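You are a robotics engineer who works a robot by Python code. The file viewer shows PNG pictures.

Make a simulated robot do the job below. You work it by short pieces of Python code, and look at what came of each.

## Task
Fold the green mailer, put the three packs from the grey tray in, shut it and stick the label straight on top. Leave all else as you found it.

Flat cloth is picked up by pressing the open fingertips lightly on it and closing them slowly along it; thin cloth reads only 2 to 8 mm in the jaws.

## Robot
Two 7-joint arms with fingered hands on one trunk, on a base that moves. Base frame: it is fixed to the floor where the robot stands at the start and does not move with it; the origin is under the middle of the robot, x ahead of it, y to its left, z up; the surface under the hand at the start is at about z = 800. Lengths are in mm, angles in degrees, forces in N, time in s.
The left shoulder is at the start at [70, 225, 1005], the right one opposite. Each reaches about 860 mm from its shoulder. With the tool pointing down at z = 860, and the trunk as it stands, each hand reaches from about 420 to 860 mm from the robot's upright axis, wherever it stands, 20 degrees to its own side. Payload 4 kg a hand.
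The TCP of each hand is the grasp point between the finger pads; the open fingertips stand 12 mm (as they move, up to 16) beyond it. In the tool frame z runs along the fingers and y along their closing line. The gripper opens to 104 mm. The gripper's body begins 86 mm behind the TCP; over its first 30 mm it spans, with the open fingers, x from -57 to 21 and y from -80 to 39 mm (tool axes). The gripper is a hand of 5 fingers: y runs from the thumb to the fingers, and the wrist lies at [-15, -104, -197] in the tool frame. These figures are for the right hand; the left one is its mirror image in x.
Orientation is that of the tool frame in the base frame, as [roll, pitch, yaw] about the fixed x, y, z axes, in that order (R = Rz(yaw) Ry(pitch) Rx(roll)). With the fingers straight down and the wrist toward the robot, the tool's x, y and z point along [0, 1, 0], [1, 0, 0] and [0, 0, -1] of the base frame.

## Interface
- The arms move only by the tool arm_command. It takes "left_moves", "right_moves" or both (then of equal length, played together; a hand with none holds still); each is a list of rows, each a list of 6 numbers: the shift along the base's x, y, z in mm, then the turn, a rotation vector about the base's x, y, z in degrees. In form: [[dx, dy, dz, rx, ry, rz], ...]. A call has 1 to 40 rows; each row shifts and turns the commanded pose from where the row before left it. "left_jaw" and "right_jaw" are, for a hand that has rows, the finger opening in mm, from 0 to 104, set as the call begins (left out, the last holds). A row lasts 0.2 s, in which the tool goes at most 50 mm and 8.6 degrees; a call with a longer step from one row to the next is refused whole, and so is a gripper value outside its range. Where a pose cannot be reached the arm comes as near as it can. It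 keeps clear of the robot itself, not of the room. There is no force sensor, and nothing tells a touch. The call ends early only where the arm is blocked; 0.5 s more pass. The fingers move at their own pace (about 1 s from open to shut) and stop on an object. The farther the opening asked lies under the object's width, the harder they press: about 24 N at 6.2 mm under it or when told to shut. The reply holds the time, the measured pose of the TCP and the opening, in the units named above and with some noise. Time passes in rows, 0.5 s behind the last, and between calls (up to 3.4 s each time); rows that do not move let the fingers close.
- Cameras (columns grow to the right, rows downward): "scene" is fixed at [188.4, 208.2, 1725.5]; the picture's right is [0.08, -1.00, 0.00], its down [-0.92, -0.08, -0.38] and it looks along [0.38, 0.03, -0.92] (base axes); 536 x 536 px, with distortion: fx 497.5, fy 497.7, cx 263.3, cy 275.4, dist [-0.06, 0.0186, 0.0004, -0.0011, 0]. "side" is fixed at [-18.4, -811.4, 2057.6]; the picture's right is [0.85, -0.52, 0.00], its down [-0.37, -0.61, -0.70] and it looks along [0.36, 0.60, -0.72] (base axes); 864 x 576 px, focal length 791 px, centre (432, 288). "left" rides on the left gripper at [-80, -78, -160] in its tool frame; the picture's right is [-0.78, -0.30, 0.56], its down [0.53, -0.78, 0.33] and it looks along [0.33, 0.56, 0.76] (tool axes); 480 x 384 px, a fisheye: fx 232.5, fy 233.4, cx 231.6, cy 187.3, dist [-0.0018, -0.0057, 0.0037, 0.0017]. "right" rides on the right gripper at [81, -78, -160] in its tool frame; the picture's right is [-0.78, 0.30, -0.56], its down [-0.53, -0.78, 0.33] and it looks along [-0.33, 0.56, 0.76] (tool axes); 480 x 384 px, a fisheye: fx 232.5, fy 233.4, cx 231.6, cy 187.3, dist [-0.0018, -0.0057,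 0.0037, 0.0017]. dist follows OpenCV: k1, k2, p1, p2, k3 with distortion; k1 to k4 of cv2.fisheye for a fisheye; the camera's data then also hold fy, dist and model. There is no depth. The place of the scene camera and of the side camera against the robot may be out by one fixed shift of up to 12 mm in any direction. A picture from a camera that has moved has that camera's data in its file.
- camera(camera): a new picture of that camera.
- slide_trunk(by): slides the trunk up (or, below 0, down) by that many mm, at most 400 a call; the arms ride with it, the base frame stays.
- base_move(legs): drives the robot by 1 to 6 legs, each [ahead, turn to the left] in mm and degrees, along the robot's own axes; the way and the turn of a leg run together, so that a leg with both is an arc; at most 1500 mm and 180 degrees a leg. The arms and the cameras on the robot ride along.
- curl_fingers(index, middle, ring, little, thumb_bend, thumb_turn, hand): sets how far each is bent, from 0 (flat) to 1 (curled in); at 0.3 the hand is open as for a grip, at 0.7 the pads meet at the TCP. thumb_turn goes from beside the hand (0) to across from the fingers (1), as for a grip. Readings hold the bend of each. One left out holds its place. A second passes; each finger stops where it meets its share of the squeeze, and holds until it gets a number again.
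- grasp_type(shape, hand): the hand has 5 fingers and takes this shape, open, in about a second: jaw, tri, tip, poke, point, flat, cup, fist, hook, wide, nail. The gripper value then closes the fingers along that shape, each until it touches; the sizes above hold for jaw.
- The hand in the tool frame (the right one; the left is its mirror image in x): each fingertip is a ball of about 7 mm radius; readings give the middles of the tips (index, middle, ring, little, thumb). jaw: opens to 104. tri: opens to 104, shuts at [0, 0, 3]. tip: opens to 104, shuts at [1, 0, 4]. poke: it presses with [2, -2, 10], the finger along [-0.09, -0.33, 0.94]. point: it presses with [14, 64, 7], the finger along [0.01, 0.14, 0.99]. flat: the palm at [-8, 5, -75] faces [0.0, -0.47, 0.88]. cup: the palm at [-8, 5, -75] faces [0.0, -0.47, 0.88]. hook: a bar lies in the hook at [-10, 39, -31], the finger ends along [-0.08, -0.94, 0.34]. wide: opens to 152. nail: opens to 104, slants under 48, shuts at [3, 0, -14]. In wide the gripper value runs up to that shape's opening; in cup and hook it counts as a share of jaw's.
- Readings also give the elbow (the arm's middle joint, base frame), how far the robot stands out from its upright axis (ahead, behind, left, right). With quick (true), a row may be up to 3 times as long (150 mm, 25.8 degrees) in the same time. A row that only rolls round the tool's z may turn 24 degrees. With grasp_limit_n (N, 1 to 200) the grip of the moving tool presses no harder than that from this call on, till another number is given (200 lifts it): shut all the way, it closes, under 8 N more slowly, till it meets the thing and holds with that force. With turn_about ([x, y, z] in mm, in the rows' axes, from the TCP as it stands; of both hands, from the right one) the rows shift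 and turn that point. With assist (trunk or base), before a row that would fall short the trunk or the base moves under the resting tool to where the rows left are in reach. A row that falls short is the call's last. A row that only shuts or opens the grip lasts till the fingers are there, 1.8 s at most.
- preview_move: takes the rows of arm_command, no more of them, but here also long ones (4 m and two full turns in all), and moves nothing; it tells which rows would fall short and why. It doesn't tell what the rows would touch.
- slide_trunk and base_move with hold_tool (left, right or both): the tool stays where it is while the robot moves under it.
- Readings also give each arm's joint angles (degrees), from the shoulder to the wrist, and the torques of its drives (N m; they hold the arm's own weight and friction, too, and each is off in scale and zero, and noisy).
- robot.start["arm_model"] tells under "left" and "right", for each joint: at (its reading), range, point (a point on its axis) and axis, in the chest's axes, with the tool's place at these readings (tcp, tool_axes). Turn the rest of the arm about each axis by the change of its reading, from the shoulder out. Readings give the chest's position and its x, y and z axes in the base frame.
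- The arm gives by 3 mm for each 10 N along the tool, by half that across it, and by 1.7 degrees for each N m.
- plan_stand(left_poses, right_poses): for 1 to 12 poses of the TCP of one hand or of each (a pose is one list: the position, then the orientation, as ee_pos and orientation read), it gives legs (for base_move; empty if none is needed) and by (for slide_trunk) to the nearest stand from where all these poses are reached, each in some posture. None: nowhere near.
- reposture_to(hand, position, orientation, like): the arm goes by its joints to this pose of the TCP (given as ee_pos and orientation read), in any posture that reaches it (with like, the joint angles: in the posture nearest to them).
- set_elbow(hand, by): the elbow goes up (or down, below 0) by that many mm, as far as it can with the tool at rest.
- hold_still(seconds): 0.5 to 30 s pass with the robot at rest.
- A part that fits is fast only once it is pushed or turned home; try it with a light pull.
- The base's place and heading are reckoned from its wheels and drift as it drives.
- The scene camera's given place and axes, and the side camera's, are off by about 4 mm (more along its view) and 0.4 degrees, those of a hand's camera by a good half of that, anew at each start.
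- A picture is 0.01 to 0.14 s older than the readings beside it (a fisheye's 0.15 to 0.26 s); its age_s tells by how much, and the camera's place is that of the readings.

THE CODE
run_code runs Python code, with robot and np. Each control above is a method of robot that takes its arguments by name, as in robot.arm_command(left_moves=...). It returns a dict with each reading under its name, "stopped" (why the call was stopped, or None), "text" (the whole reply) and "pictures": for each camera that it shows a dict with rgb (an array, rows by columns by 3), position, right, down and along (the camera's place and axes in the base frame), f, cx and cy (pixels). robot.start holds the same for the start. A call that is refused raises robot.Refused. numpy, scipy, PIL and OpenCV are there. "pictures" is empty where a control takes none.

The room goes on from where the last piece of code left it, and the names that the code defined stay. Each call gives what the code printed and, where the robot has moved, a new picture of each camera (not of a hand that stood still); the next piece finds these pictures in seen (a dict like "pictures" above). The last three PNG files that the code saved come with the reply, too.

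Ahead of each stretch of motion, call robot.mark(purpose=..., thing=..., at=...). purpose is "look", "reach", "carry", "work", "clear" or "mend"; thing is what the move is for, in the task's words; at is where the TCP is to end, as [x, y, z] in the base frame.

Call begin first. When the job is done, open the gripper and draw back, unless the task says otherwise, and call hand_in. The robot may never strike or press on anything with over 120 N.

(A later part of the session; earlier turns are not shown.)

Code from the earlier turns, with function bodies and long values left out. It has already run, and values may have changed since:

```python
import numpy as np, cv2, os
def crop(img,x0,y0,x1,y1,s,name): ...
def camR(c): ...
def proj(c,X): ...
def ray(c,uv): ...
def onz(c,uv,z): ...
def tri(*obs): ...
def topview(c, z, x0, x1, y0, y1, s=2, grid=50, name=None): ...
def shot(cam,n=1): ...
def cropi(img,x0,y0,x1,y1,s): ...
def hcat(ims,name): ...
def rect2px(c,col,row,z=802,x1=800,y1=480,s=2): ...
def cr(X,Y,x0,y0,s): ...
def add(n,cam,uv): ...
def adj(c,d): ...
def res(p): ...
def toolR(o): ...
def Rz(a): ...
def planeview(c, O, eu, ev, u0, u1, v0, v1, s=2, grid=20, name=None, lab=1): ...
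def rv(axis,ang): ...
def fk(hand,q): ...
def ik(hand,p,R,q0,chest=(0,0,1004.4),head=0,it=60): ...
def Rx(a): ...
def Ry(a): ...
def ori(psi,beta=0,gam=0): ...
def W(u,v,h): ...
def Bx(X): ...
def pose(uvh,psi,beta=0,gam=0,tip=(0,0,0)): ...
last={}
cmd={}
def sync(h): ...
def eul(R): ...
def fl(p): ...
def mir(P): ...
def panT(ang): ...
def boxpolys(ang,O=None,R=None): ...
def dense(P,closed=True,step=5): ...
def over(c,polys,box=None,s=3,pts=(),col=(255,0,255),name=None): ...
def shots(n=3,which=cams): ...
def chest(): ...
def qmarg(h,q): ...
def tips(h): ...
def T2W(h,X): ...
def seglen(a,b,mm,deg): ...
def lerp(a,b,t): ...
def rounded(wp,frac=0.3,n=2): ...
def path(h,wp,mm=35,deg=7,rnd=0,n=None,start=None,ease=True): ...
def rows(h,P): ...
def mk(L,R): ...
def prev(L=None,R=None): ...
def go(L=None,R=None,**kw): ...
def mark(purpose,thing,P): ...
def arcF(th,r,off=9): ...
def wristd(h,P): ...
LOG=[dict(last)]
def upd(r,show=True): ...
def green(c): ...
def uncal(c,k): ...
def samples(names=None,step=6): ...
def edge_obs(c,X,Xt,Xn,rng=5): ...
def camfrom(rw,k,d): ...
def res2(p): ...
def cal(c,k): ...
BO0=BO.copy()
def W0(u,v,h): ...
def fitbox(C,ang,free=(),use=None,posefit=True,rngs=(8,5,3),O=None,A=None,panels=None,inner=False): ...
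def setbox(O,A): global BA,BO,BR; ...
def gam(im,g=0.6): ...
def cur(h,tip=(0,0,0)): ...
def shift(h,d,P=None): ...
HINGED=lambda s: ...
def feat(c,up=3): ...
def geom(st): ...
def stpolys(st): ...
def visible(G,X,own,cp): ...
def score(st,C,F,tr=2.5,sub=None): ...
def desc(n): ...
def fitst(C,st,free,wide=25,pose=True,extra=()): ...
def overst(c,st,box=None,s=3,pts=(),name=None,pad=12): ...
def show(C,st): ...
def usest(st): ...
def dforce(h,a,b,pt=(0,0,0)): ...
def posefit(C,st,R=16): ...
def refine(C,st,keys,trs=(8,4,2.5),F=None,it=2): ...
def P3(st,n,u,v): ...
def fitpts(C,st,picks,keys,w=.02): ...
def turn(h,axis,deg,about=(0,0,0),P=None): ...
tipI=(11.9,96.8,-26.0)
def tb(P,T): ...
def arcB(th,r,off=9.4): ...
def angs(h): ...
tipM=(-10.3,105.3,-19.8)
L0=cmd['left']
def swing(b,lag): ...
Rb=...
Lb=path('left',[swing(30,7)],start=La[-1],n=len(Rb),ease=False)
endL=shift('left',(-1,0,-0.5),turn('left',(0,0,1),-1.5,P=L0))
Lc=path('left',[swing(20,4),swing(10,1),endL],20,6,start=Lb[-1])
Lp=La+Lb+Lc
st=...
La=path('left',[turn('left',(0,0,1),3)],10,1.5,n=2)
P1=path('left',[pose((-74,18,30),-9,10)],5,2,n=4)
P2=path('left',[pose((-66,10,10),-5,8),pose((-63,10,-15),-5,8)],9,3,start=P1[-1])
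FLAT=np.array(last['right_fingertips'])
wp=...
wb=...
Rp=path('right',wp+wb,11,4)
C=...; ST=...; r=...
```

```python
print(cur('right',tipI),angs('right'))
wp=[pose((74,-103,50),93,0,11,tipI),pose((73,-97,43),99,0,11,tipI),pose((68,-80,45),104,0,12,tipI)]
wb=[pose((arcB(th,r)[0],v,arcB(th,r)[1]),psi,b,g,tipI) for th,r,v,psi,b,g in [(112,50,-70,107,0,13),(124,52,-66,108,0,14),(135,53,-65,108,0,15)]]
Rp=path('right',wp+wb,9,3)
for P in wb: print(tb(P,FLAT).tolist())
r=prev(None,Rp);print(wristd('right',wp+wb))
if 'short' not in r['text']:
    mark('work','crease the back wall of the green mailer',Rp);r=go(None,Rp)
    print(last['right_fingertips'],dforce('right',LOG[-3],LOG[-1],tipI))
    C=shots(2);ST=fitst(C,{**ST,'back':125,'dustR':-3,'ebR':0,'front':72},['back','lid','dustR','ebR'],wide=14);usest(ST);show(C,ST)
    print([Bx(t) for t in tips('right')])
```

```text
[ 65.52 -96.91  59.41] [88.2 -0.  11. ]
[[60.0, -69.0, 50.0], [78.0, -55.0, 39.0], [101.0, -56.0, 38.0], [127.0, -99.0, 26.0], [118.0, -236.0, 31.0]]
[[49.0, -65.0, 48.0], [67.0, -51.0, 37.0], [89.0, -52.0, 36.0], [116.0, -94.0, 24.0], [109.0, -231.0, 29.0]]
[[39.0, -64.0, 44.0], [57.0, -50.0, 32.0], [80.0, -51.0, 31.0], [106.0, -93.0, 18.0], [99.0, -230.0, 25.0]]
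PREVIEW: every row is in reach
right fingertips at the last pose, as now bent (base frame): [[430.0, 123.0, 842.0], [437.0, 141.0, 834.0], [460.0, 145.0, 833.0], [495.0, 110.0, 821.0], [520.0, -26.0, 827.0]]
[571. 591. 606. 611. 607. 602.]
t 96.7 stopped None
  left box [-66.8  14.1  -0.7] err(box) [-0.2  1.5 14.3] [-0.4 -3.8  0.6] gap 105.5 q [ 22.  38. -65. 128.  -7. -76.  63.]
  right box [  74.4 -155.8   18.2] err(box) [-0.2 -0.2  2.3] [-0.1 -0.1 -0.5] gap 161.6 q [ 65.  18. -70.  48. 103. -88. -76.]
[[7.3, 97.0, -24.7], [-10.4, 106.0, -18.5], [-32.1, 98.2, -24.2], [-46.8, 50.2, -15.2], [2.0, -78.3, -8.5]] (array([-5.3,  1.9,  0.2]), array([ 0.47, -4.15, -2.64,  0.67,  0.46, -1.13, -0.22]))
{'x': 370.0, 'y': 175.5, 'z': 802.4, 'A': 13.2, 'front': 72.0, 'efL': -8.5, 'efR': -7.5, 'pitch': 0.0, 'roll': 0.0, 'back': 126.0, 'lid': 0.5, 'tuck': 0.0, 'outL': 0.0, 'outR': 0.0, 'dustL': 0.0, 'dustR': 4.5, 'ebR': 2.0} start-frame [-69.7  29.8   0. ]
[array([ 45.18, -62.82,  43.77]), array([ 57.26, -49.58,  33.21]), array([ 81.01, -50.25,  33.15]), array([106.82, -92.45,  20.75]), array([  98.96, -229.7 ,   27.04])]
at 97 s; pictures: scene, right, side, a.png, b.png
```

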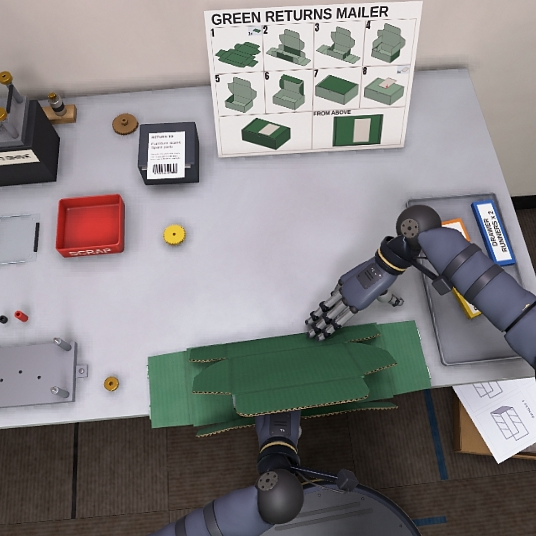

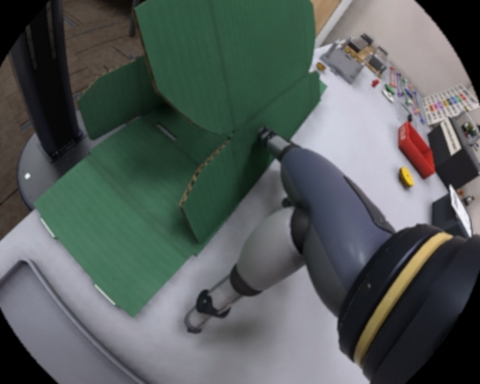

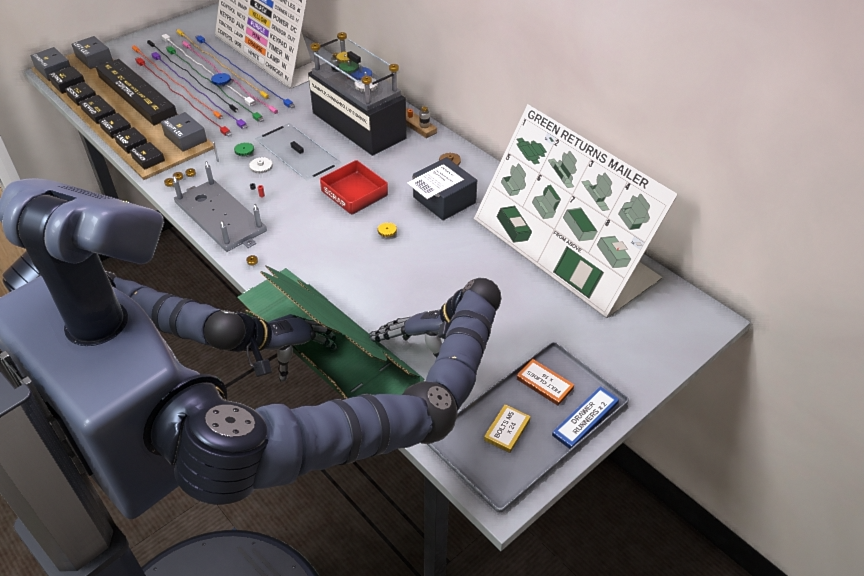

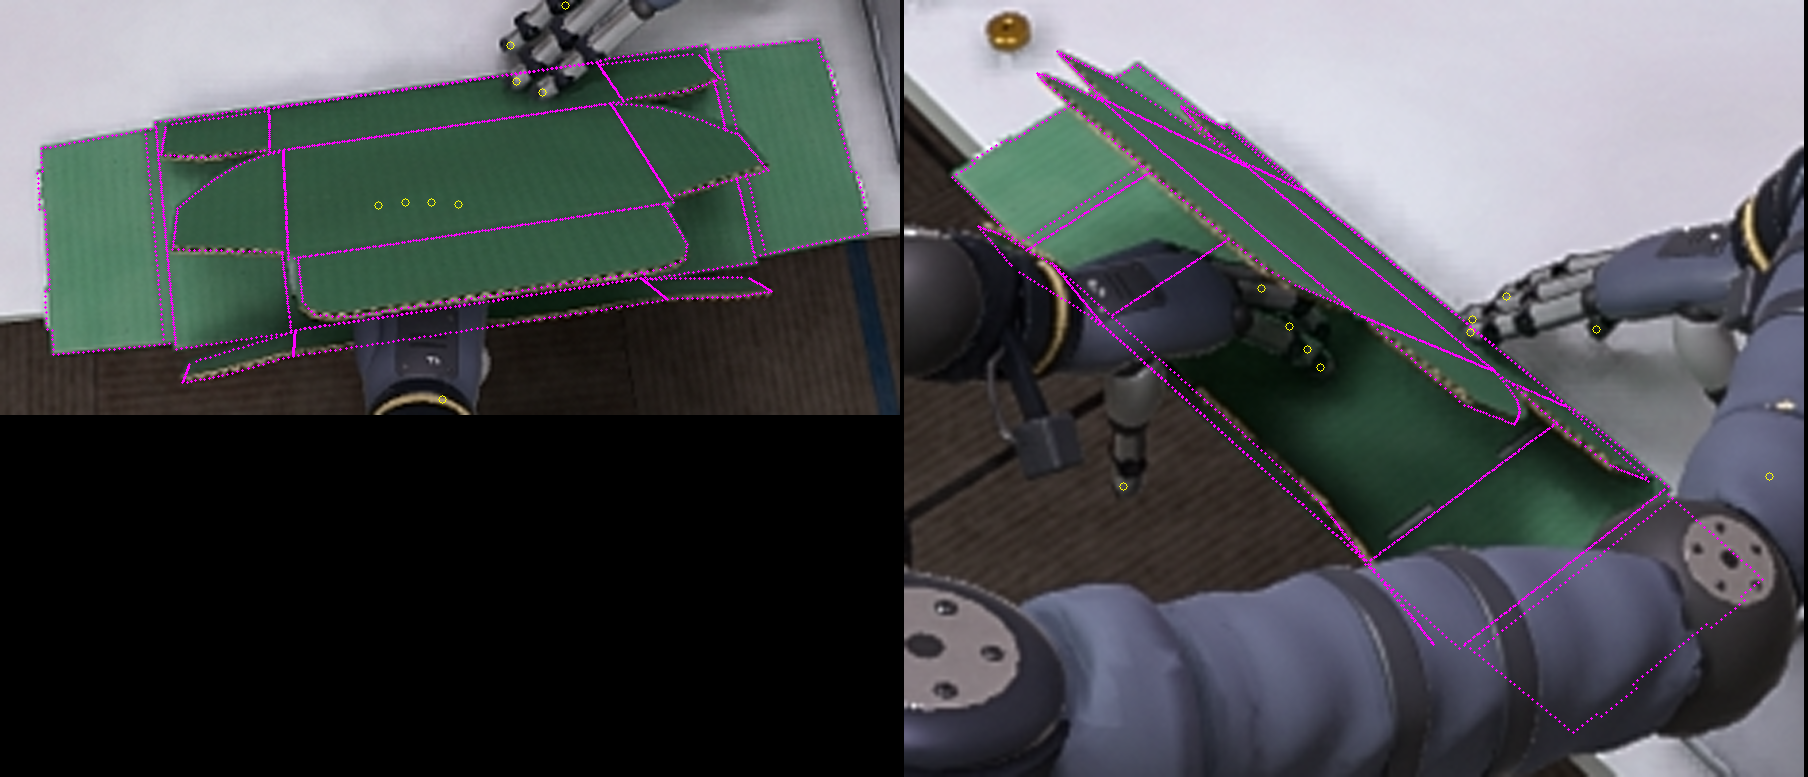

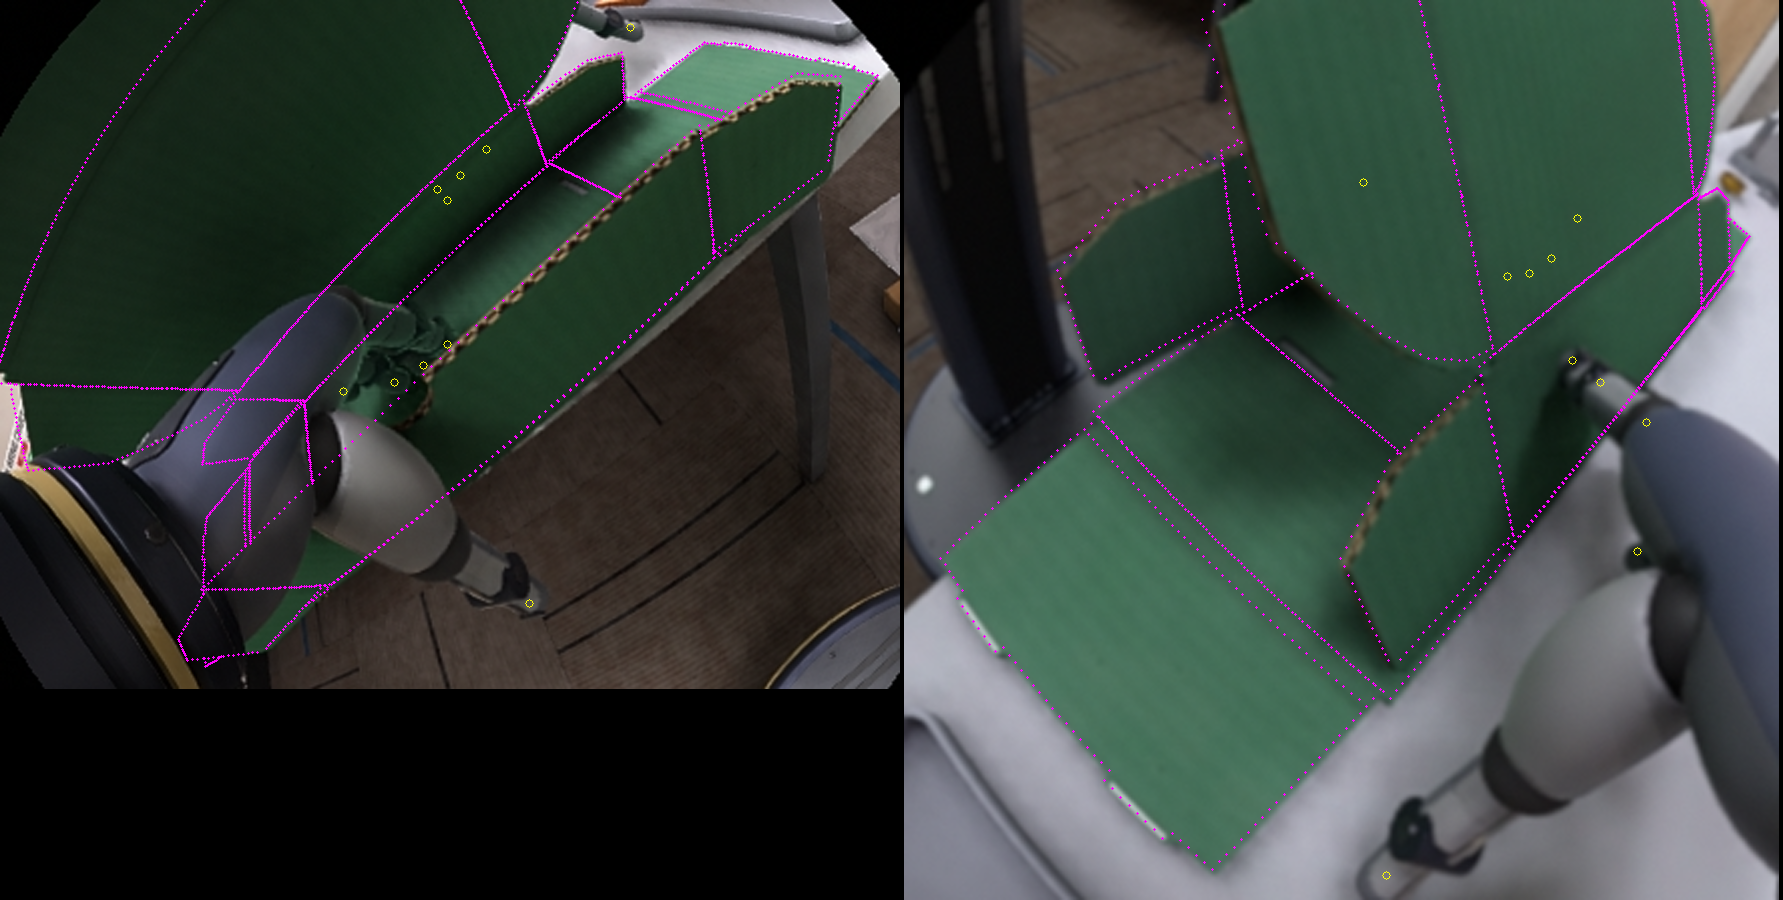

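```python
wb=[pose((arcB(th,r)[0],v,arcB(th,r)[1]),psi,b,g,tipI) for th,r,v,psi,b,g in [(145,55,-63,108,-1,12),(154,56,-62,108,-2,9)]]
for P in wb: print(tb(P,FLAT).tolist())
Rp=path('right',wb,7,3)
mark('work','crease the back wall of the green mailer',Rp);r=go(None,Rp)
print(last['right_fingertips'],dforce('right',LOG[-4],LOG[-1],tipI))
C=shots(2);ST=fitst(C,{**ST,'back':140},['back','lid'],wide=10);usest(ST);show(C,ST)
print([Bx(t) for t in tips('right')])
```

```text
[[30.0, -62.0, 39.0], [49.0, -48.0, 28.0], [72.0, -49.0, 28.0], [98.0, -91.0, 17.0], [91.0, -228.0, 23.0]]
[[24.0, -61.0, 33.0], [43.0, -47.0, 23.0], [66.0, -48.0, 24.0], [93.0, -90.0, 15.0], [86.0, -227.0, 20.0]]
t 98.0 stopped None
  left box [-65.2  13.9  -0.3] err(box) [ 0.8  0.8 14.7] [-0.4 -3.7  0.5] gap 105.5 q [ 22.  38. -65. 128.  -7. -76.  62.]
  right box [  64.  -152.6   14.3] err(box) [ 1.7 -0.1  5.4] [ 1.2  0.4 -1.3] gap 162.7 q [ 63.  24. -71.  62. 102. -80. -72.]
[[6.2, 97.3, -26.3], [-12.0, 106.2, -19.2], [-32.1, 98.2, -24.2], [-46.8, 50.2, -15.2], [2.0, -78.3, -8.5]] (array([-9. ,  5.4, -5. ]), array([-4.78, -4.91, -3.68,  2.17,  0.54, -1.29, -0.32]))
{'x': 370.6, 'y': 175.6, 'z': 802.4, 'A': 12.9, 'front': 72.0, 'efL': -8.5, 'efR': -7.5, 'pitch': 0.0, 'roll': 0.0, 'back': 137.0, 'lid': 1.0, 'tuck': 0.0, 'outL': 0.0, 'outR': 0.0, 'dustL': 0.0, 'dustR': 4.5, 'ebR': 2.0} start-frame [-69.1  29.7   0. ]
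[array([ 33.6 , -59.48,  40.05]), array([ 47.16, -46.16,  30.09]), array([ 69.23, -47.77,  31.98]), array([ 95.81, -89.98,  21.37]), array([  86.2 , -227.23,   23.94])]
at 98 s; pictures: scene, right, side, a.png, b.png
```

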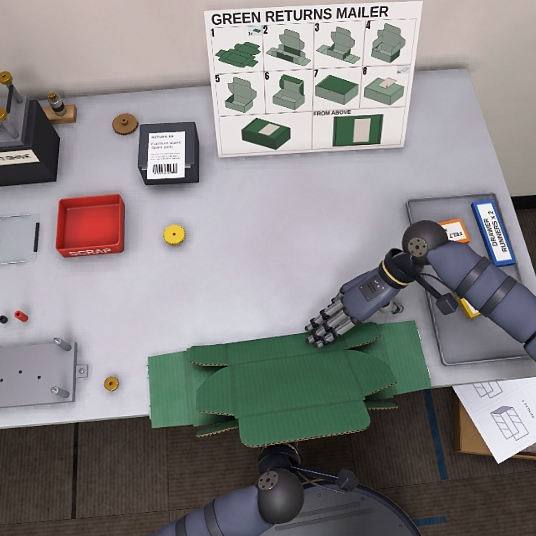

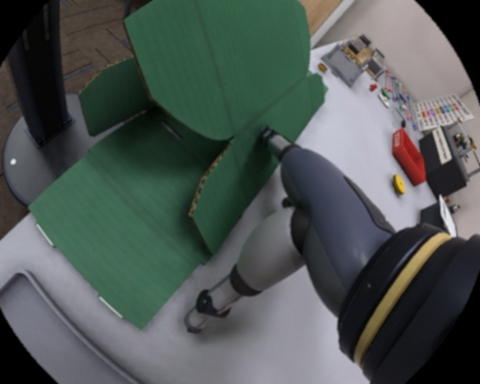

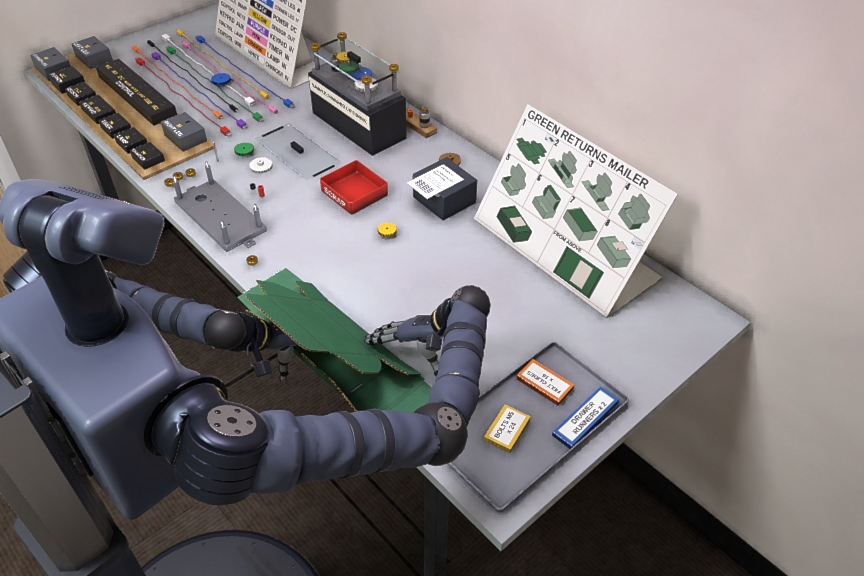

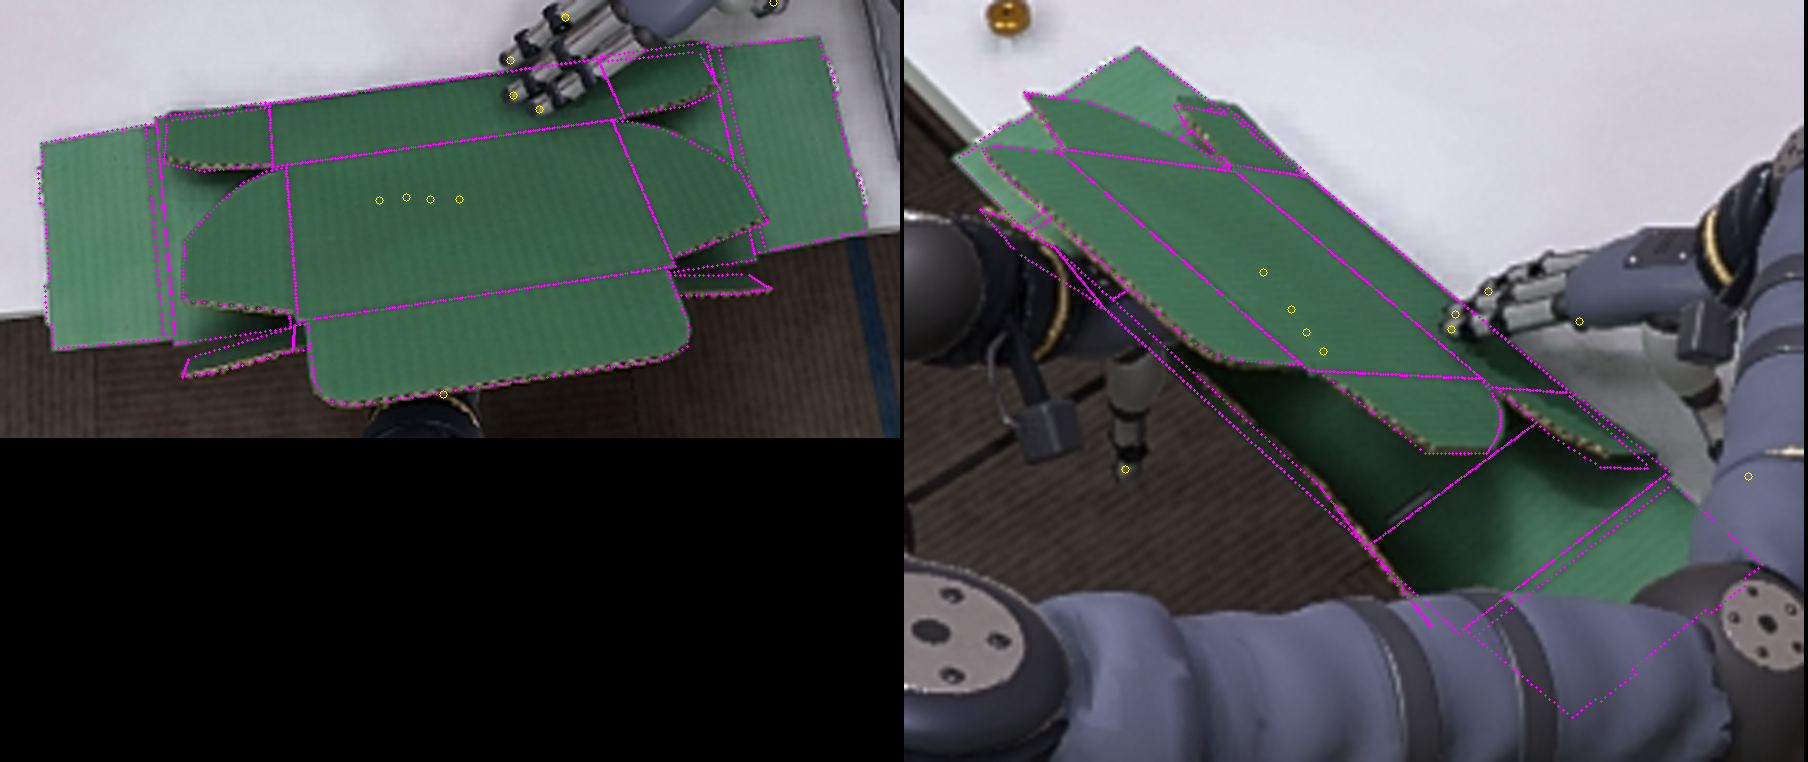

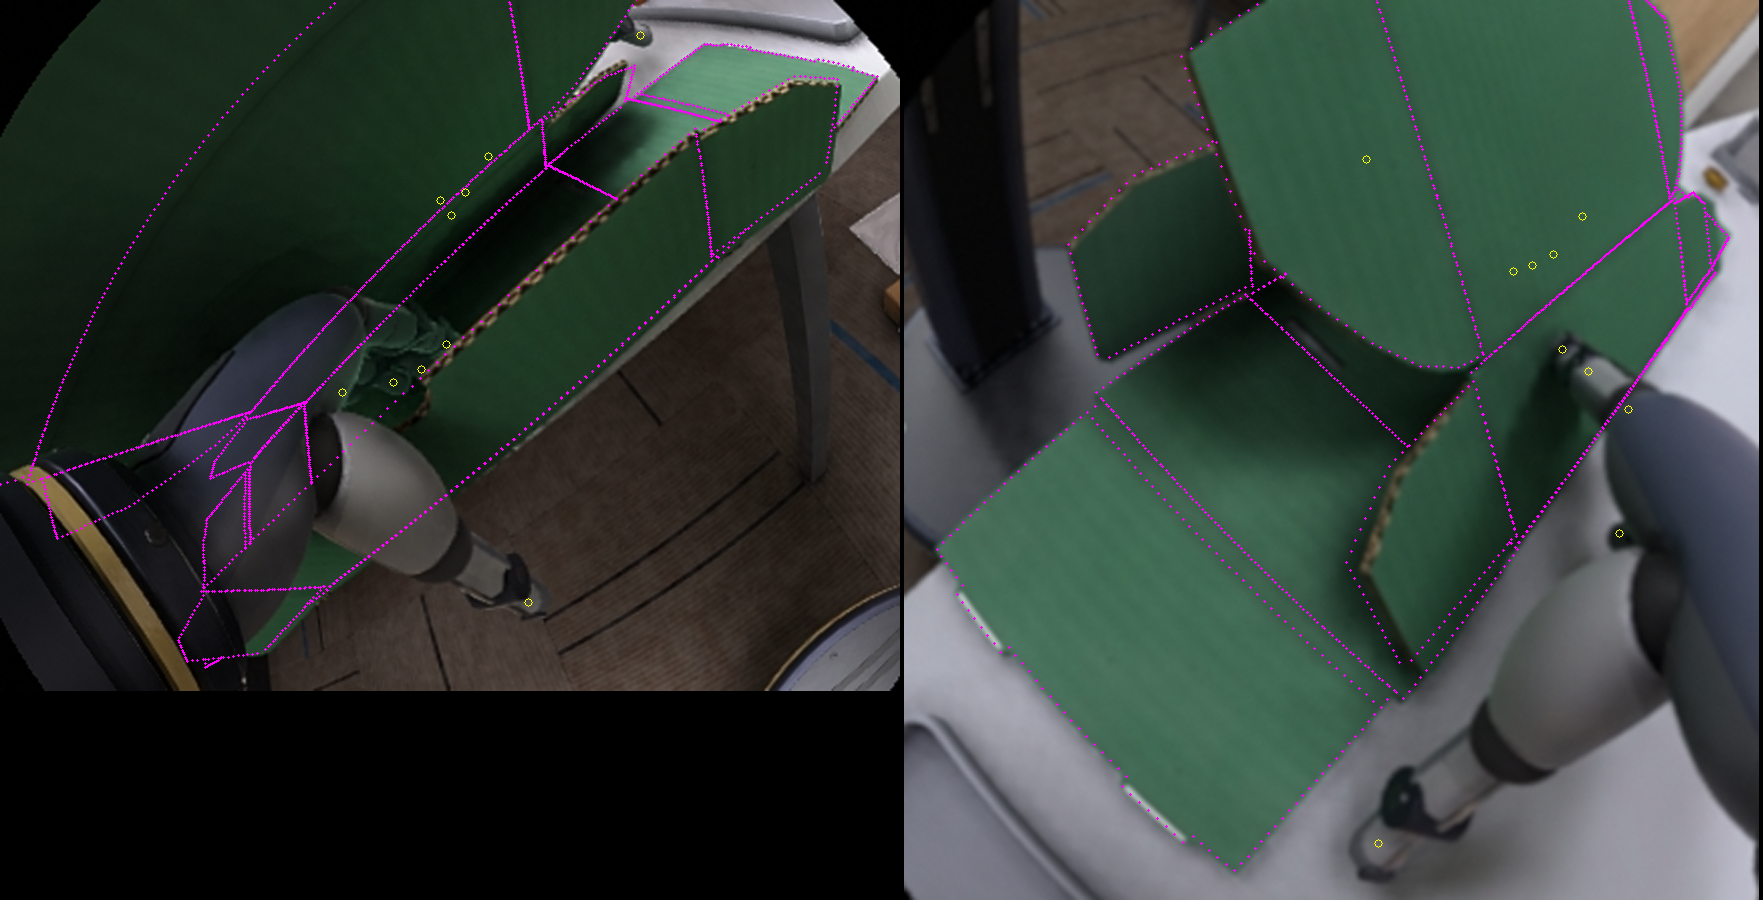

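```python
r=go(None,path('right',[shift('right',(-3,0,-2))],3))
upd(robot.hold_still(seconds=9),False)
C=shots(1,['scene','side','right']);ST=fitst(C,ST,['back'],wide=6);usest(ST)
wb=[pose((arcB(th,r)[0],v,arcB(th,r)[1]),psi,b,g,tipI) for th,r,v,psi,b,g in [(135,53,-64,107,-1,10),(115,50,-68,104,-1,10),(95,47,-76,101,-2,9),(78,45,-92,98,-3,7)]]+[pose((104,-125,40),95,-4,5,tipI)]
Rp=path('right',wb,14,4)
mark('clear','back wall of the green mailer',Rp);r=go(None,Rp)
C=shots(2);ST=fitst(C,{**ST,'back':78,'ebR':-5,'ebL':-5},['back','lid','ebR','ebL','dustR','front'],wide=14);usest(ST);show(C,ST)
```

```text
t 98.9 stopped None
  left box [-65.5  12.1  -2. ] err(box) [ 1.3 -0.9 13. ] [-0.4 -3.9  0.4] gap 105.3 q [ 22.  38. -65. 129.  -7. -76.  63.]
  right box [  62.1 -151.9   14.5] err(box) [2.8 0.2 7.6] [ 1.3  0.3 -1.6] gap 163.8 q [ 62.  24. -71.  63. 102. -80. -71.]
{'x': 371.2, 'y': 175.1, 'z': 802.4, 'A': 12.8, 'front': 72.0, 'efL': -8.5, 'efR': -7.5, 'pitch': 0.0, 'roll': 0.0, 'back': 138.0, 'lid': 1.0, 'tuck': 0.0, 'outL': 0.0, 'outR': 0.0, 'dustL': 0.0, 'dustR': 4.5, 'ebR': 2.0} start-frame [-68.6  29.1   0. ]
t 110.7 stopped None
  left box [-66.5  13.4  -1. ] err(box) [ 0.8  0.1 14. ] [-0.5 -3.8  0.3] gap 105.9 q [ 22.  38. -65. 129.  -6. -76.  62.]
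  right box [ 121.5 -221.2   20.7] err(box) [-0.6  1.1  0.8] [ 0.1  0.  -0.2] gap 162.4 q [ 65.  29. -70.  56. 101. -77. -72.]
{'x': 370.9, 'y': 174.8, 'z': 802.4, 'A': 13.1, 'front': 74.0, 'efL': -8.5, 'efR': -7.5, 'pitch': 0.0, 'roll': 0.0, 'back': 77.5, 'lid': 1.5, 'tuck': 0.0, 'outL': 0.0, 'outR': 0.0, 'dustL': 0.0, 'dustR': -2.5, 'ebR': -0.5, 'ebL': -1.0} start-frame [-69.  29.   0.]
at 111 s; pictures: scene, right, side, a.png, b.png
```

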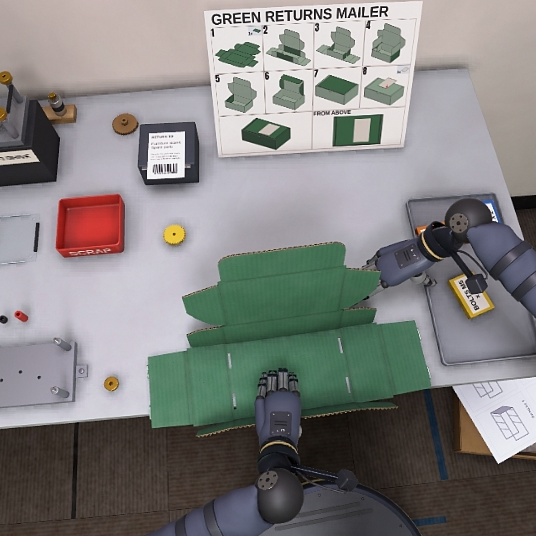

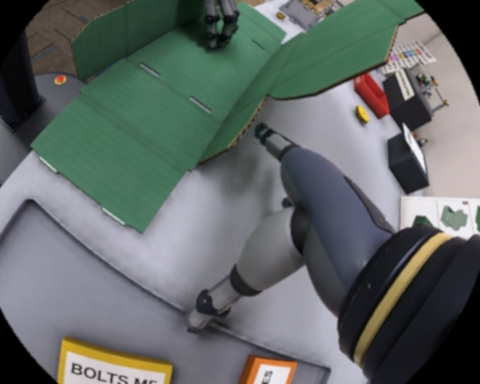

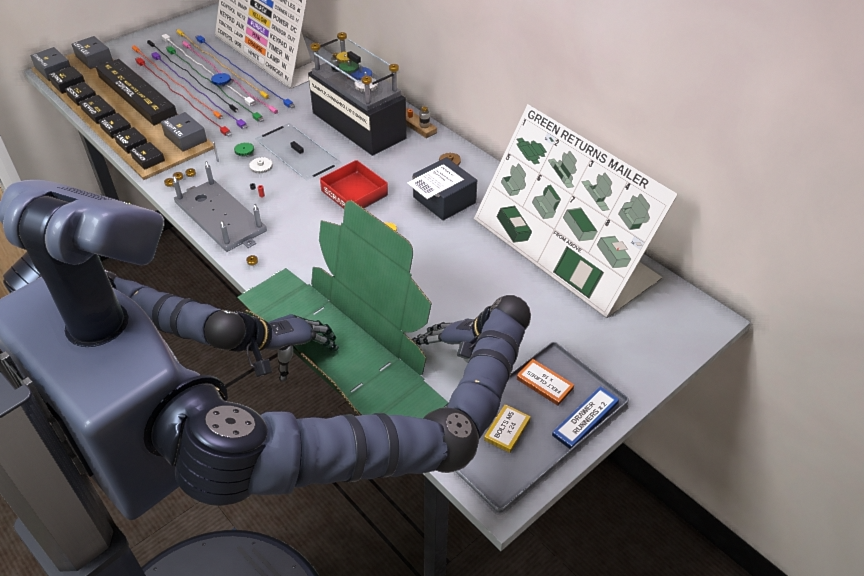

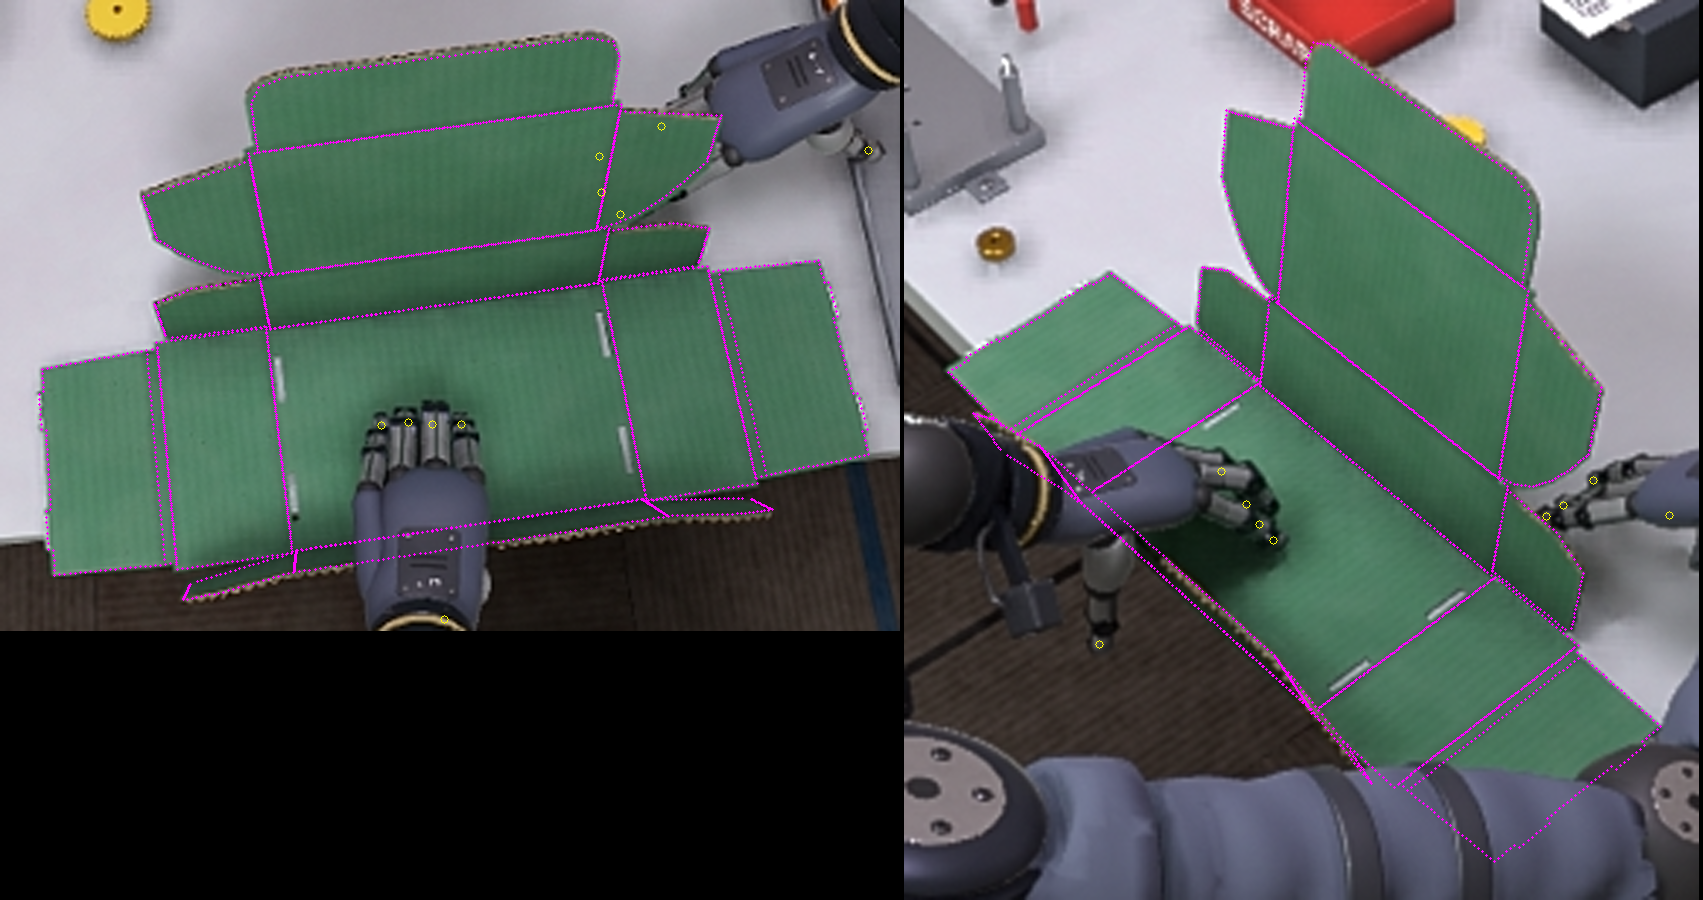

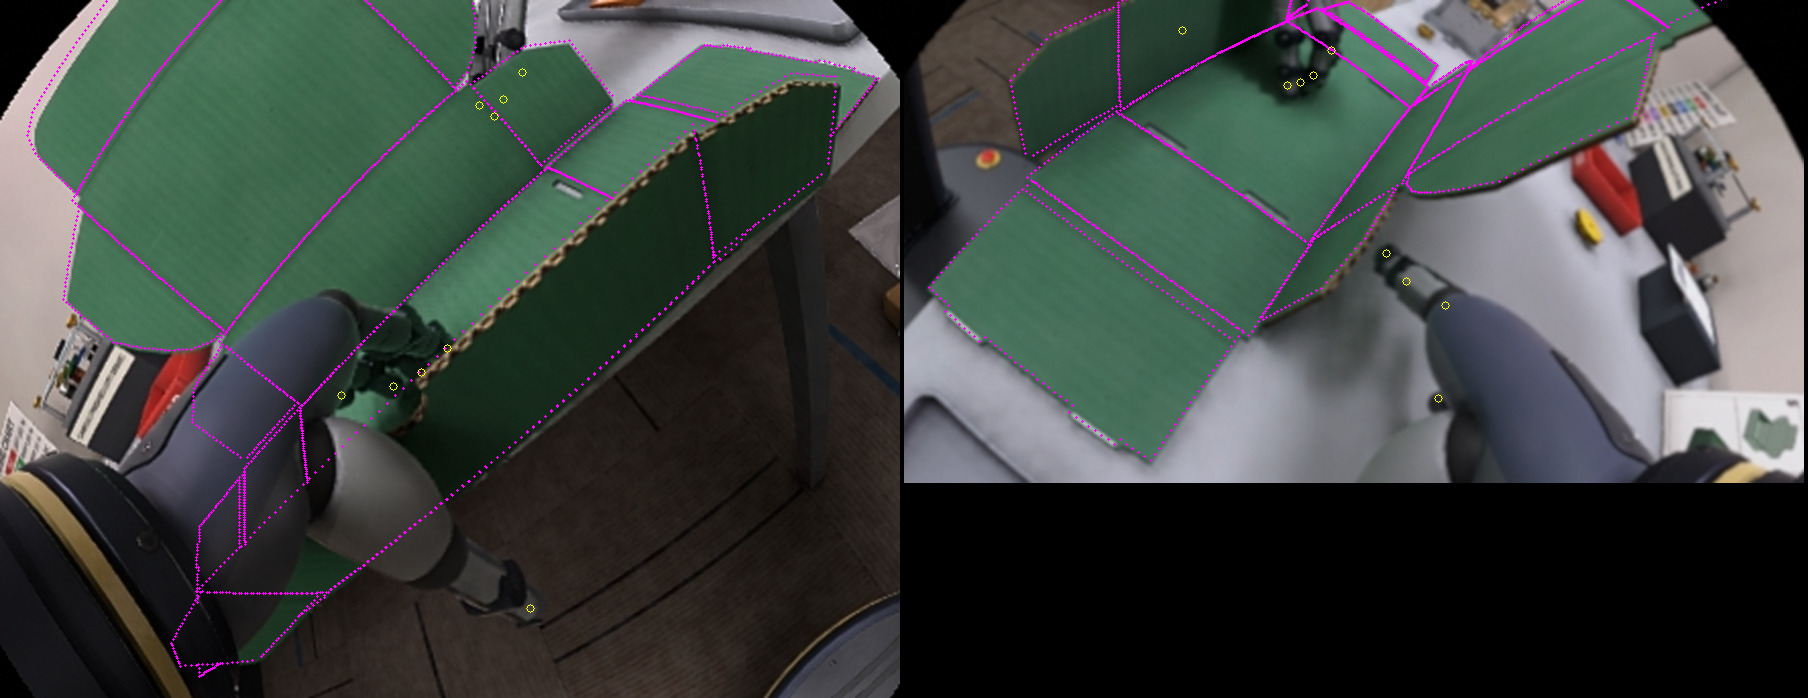

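```python
def facept(st,n,u,v,off=9.4,**a):
    G=geom({**st,**a});return Bx(G[n][0]@np.array([u,v,-off])+G[n][1])
robot.mark(purpose='reach',thing='back right ear of the green mailer',at=fl(W(110,-245,25)))
r=upd(robot.grasp_type(shape='wide',hand='right'),False);print(r['right_fingertips'])
WIDE=np.array([[6,83,-14.7],[-10.6,83.5,-13.1],[-28,82.5,-17.7],[-44.7,76,-36],[-.7,-82.6,-14.6]])
wp=[pose((100,-160,37),94,-3,0,WIDE[0])]
for ph,psi,b,t in [(0,94,-3,36),(22,94,-2,33),(45,92,0,30),(68,88,2,27),(90,80,4,24),(108,68,5,22),(124,57,5,21),(138,48,5,21)]:
    wp.append(pose(facept(ST,'ebR',71+t,-(109+53),ebR=ph),psi,b,0,WIDE[0]))
for P in wp: print(tb(P,WIDE).tolist())
Rp=path('right',wp,14,6);r=prev(None,Rp);print(wristd('right',wp),len(Rp))
```

```text
[[6.7, 82.1, -15.2], [-11.4, 86.3, -12.9], [-27.8, 83.8, -17.6], [-45.3, 72.4, -30.7], [-0.5, -82.8, -14.4]]
[[100.0, -160.0, 37.0], [117.0, -158.0, 35.0], [134.0, -158.0, 40.0], [151.0, -162.0, 59.0], [118.0, -325.0, 46.0]]
[[88.0, -162.0, 33.0], [104.0, -160.0, 31.0], [122.0, -160.0, 36.0], [139.0, -164.0, 55.0], [106.0, -327.0, 42.0]]
[[67.0, -162.0, 35.0], [84.0, -160.0, 33.0], [101.0, -160.0, 38.0], [118.0, -164.0, 56.0], [85.0, -326.0, 40.0]]
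[[47.0, -153.0, 36.0], [64.0, -152.0, 34.0], [81.0, -152.0, 39.0], [98.0, -158.0, 57.0], [60.0, -318.0, 36.0]]
[[32.0, -138.0, 36.0], [49.0, -138.0, 35.0], [66.0, -139.0, 39.0], [83.0, -147.0, 57.0], [33.0, -303.0, 30.0]]
[[24.0, -118.0, 35.0], [41.0, -121.0, 33.0], [58.0, -125.0, 38.0], [73.0, -136.0, 56.0], [2.0, -282.0, 23.0]]
[[24.0, -102.0, 33.0], [39.0, -107.0, 31.0], [55.0, -115.0, 36.0], [67.0, -129.0, 54.0], [-32.0, -257.0, 18.0]]
[[28.0, -87.0, 31.0], [42.0, -96.0, 30.0], [56.0, -106.0, 34.0], [65.0, -122.0, 52.0], [-57.0, -229.0, 17.0]]
[[34.0, -76.0, 30.0], [47.0, -87.0, 28.0], [59.0, -99.0, 33.0], [66.0, -116.0, 50.0], [-71.0, -203.0, 15.0]]
PREVIEW: every row is in reach
right fingertips at the last pose, as now bent (base frame): [[421.0, 108.0, 832.0], [438.0, 103.0, 831.0], [451.0, 93.0, 834.0], [460.0, 73.0, 847.0], [346.0, -39.0, 818.0]]
[557. 547. 528. 505. 480. 449. 412. 385. 372.] 17
at 112 s; pictures: scene, right, side
```

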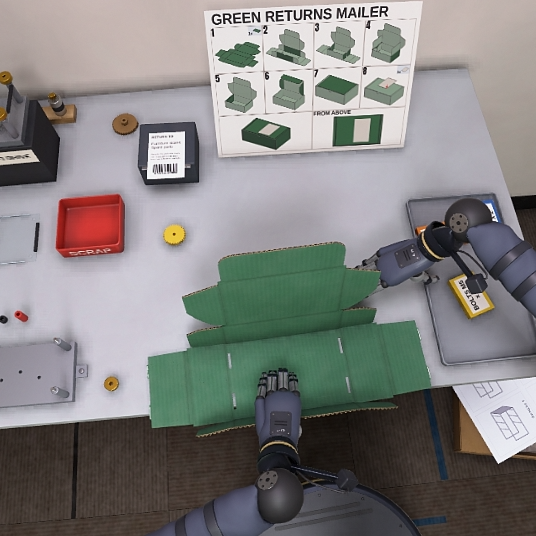

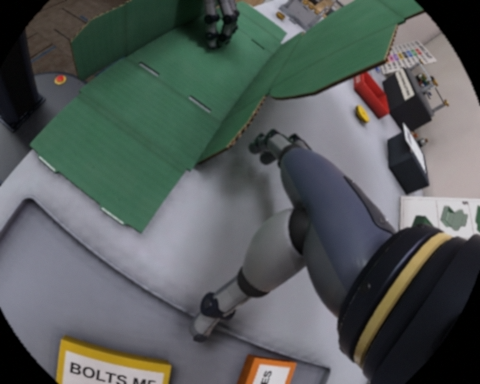

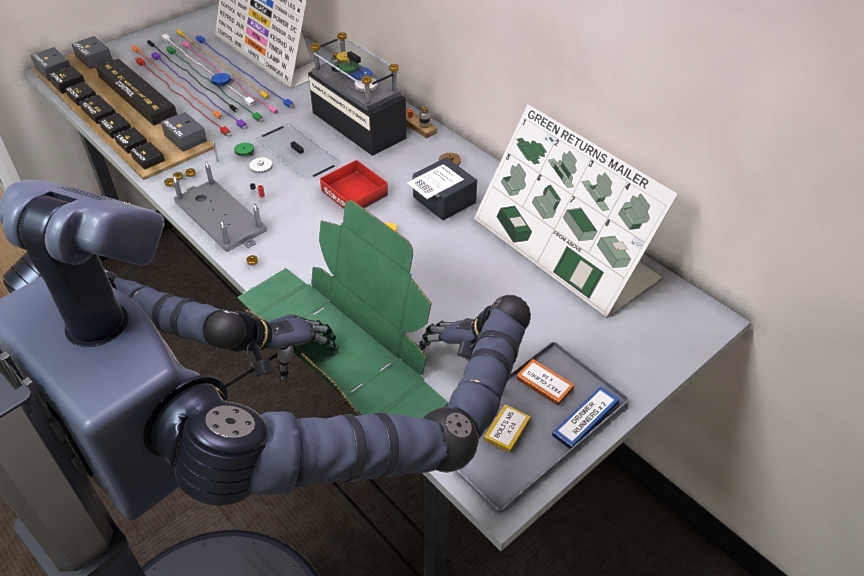

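```python
mark('work','fold in the back right ear of the green mailer',Rp);r=go(None,Rp)
print(dforce('right',LOG[-2],LOG[-1],WIDE[0]))
C=shots(2);ST=fitst(C,{**ST,'ebR':130},['back','ebR'],wide=14);usest(ST);show(C,ST);print([Bx(t) for t in tips('right')])
```

```text
t 116.3 stopped None
  left box [-66.3  13.8  -0.8] err(box) [ 0.5 -0.1 14.2] [-0.3 -3.8  0.3] gap 105.2 q [ 22.  38. -65. 128.  -7. -75.  62.]
  right box [ -15.1 -140.2    7.3] err(box) [ 0.8  0.3 -0.5] [ 0.1 -0.1  0. ] gap 151.9 q [ 39.  45. -66. 116.  39. -51.  22.]
(array([-2.1, -0.3, -0. ]), array([-6.68,  1.47,  0.28,  1.23, -0.93,  0.78,  0.02]))
{'x': 370.8, 'y': 174.5, 'z': 802.4, 'A': 13.1, 'front': 74.0, 'efL': -8.5, 'efR': -7.5, 'pitch': 0.0, 'roll': 0.0, 'back': 66.0, 'lid': 1.5, 'tuck': 0.0, 'outL': 0.0, 'outR': 0.0, 'dustL': 0.0, 'dustR': -2.5, 'ebR': 137.0, 'ebL': -1.0} start-frame [-69.1  28.6   0. ]
[array([ 34.76, -75.59,  29.52]), array([ 48.11, -86.47,  29.09]), array([ 60.2, -97.4,  31.7]), array([  68.16, -115.47,   52.35]), array([ -70.76, -202.73,   16.4 ])]
at 116 s; pictures: scene, right, side, a.png, b.png
```

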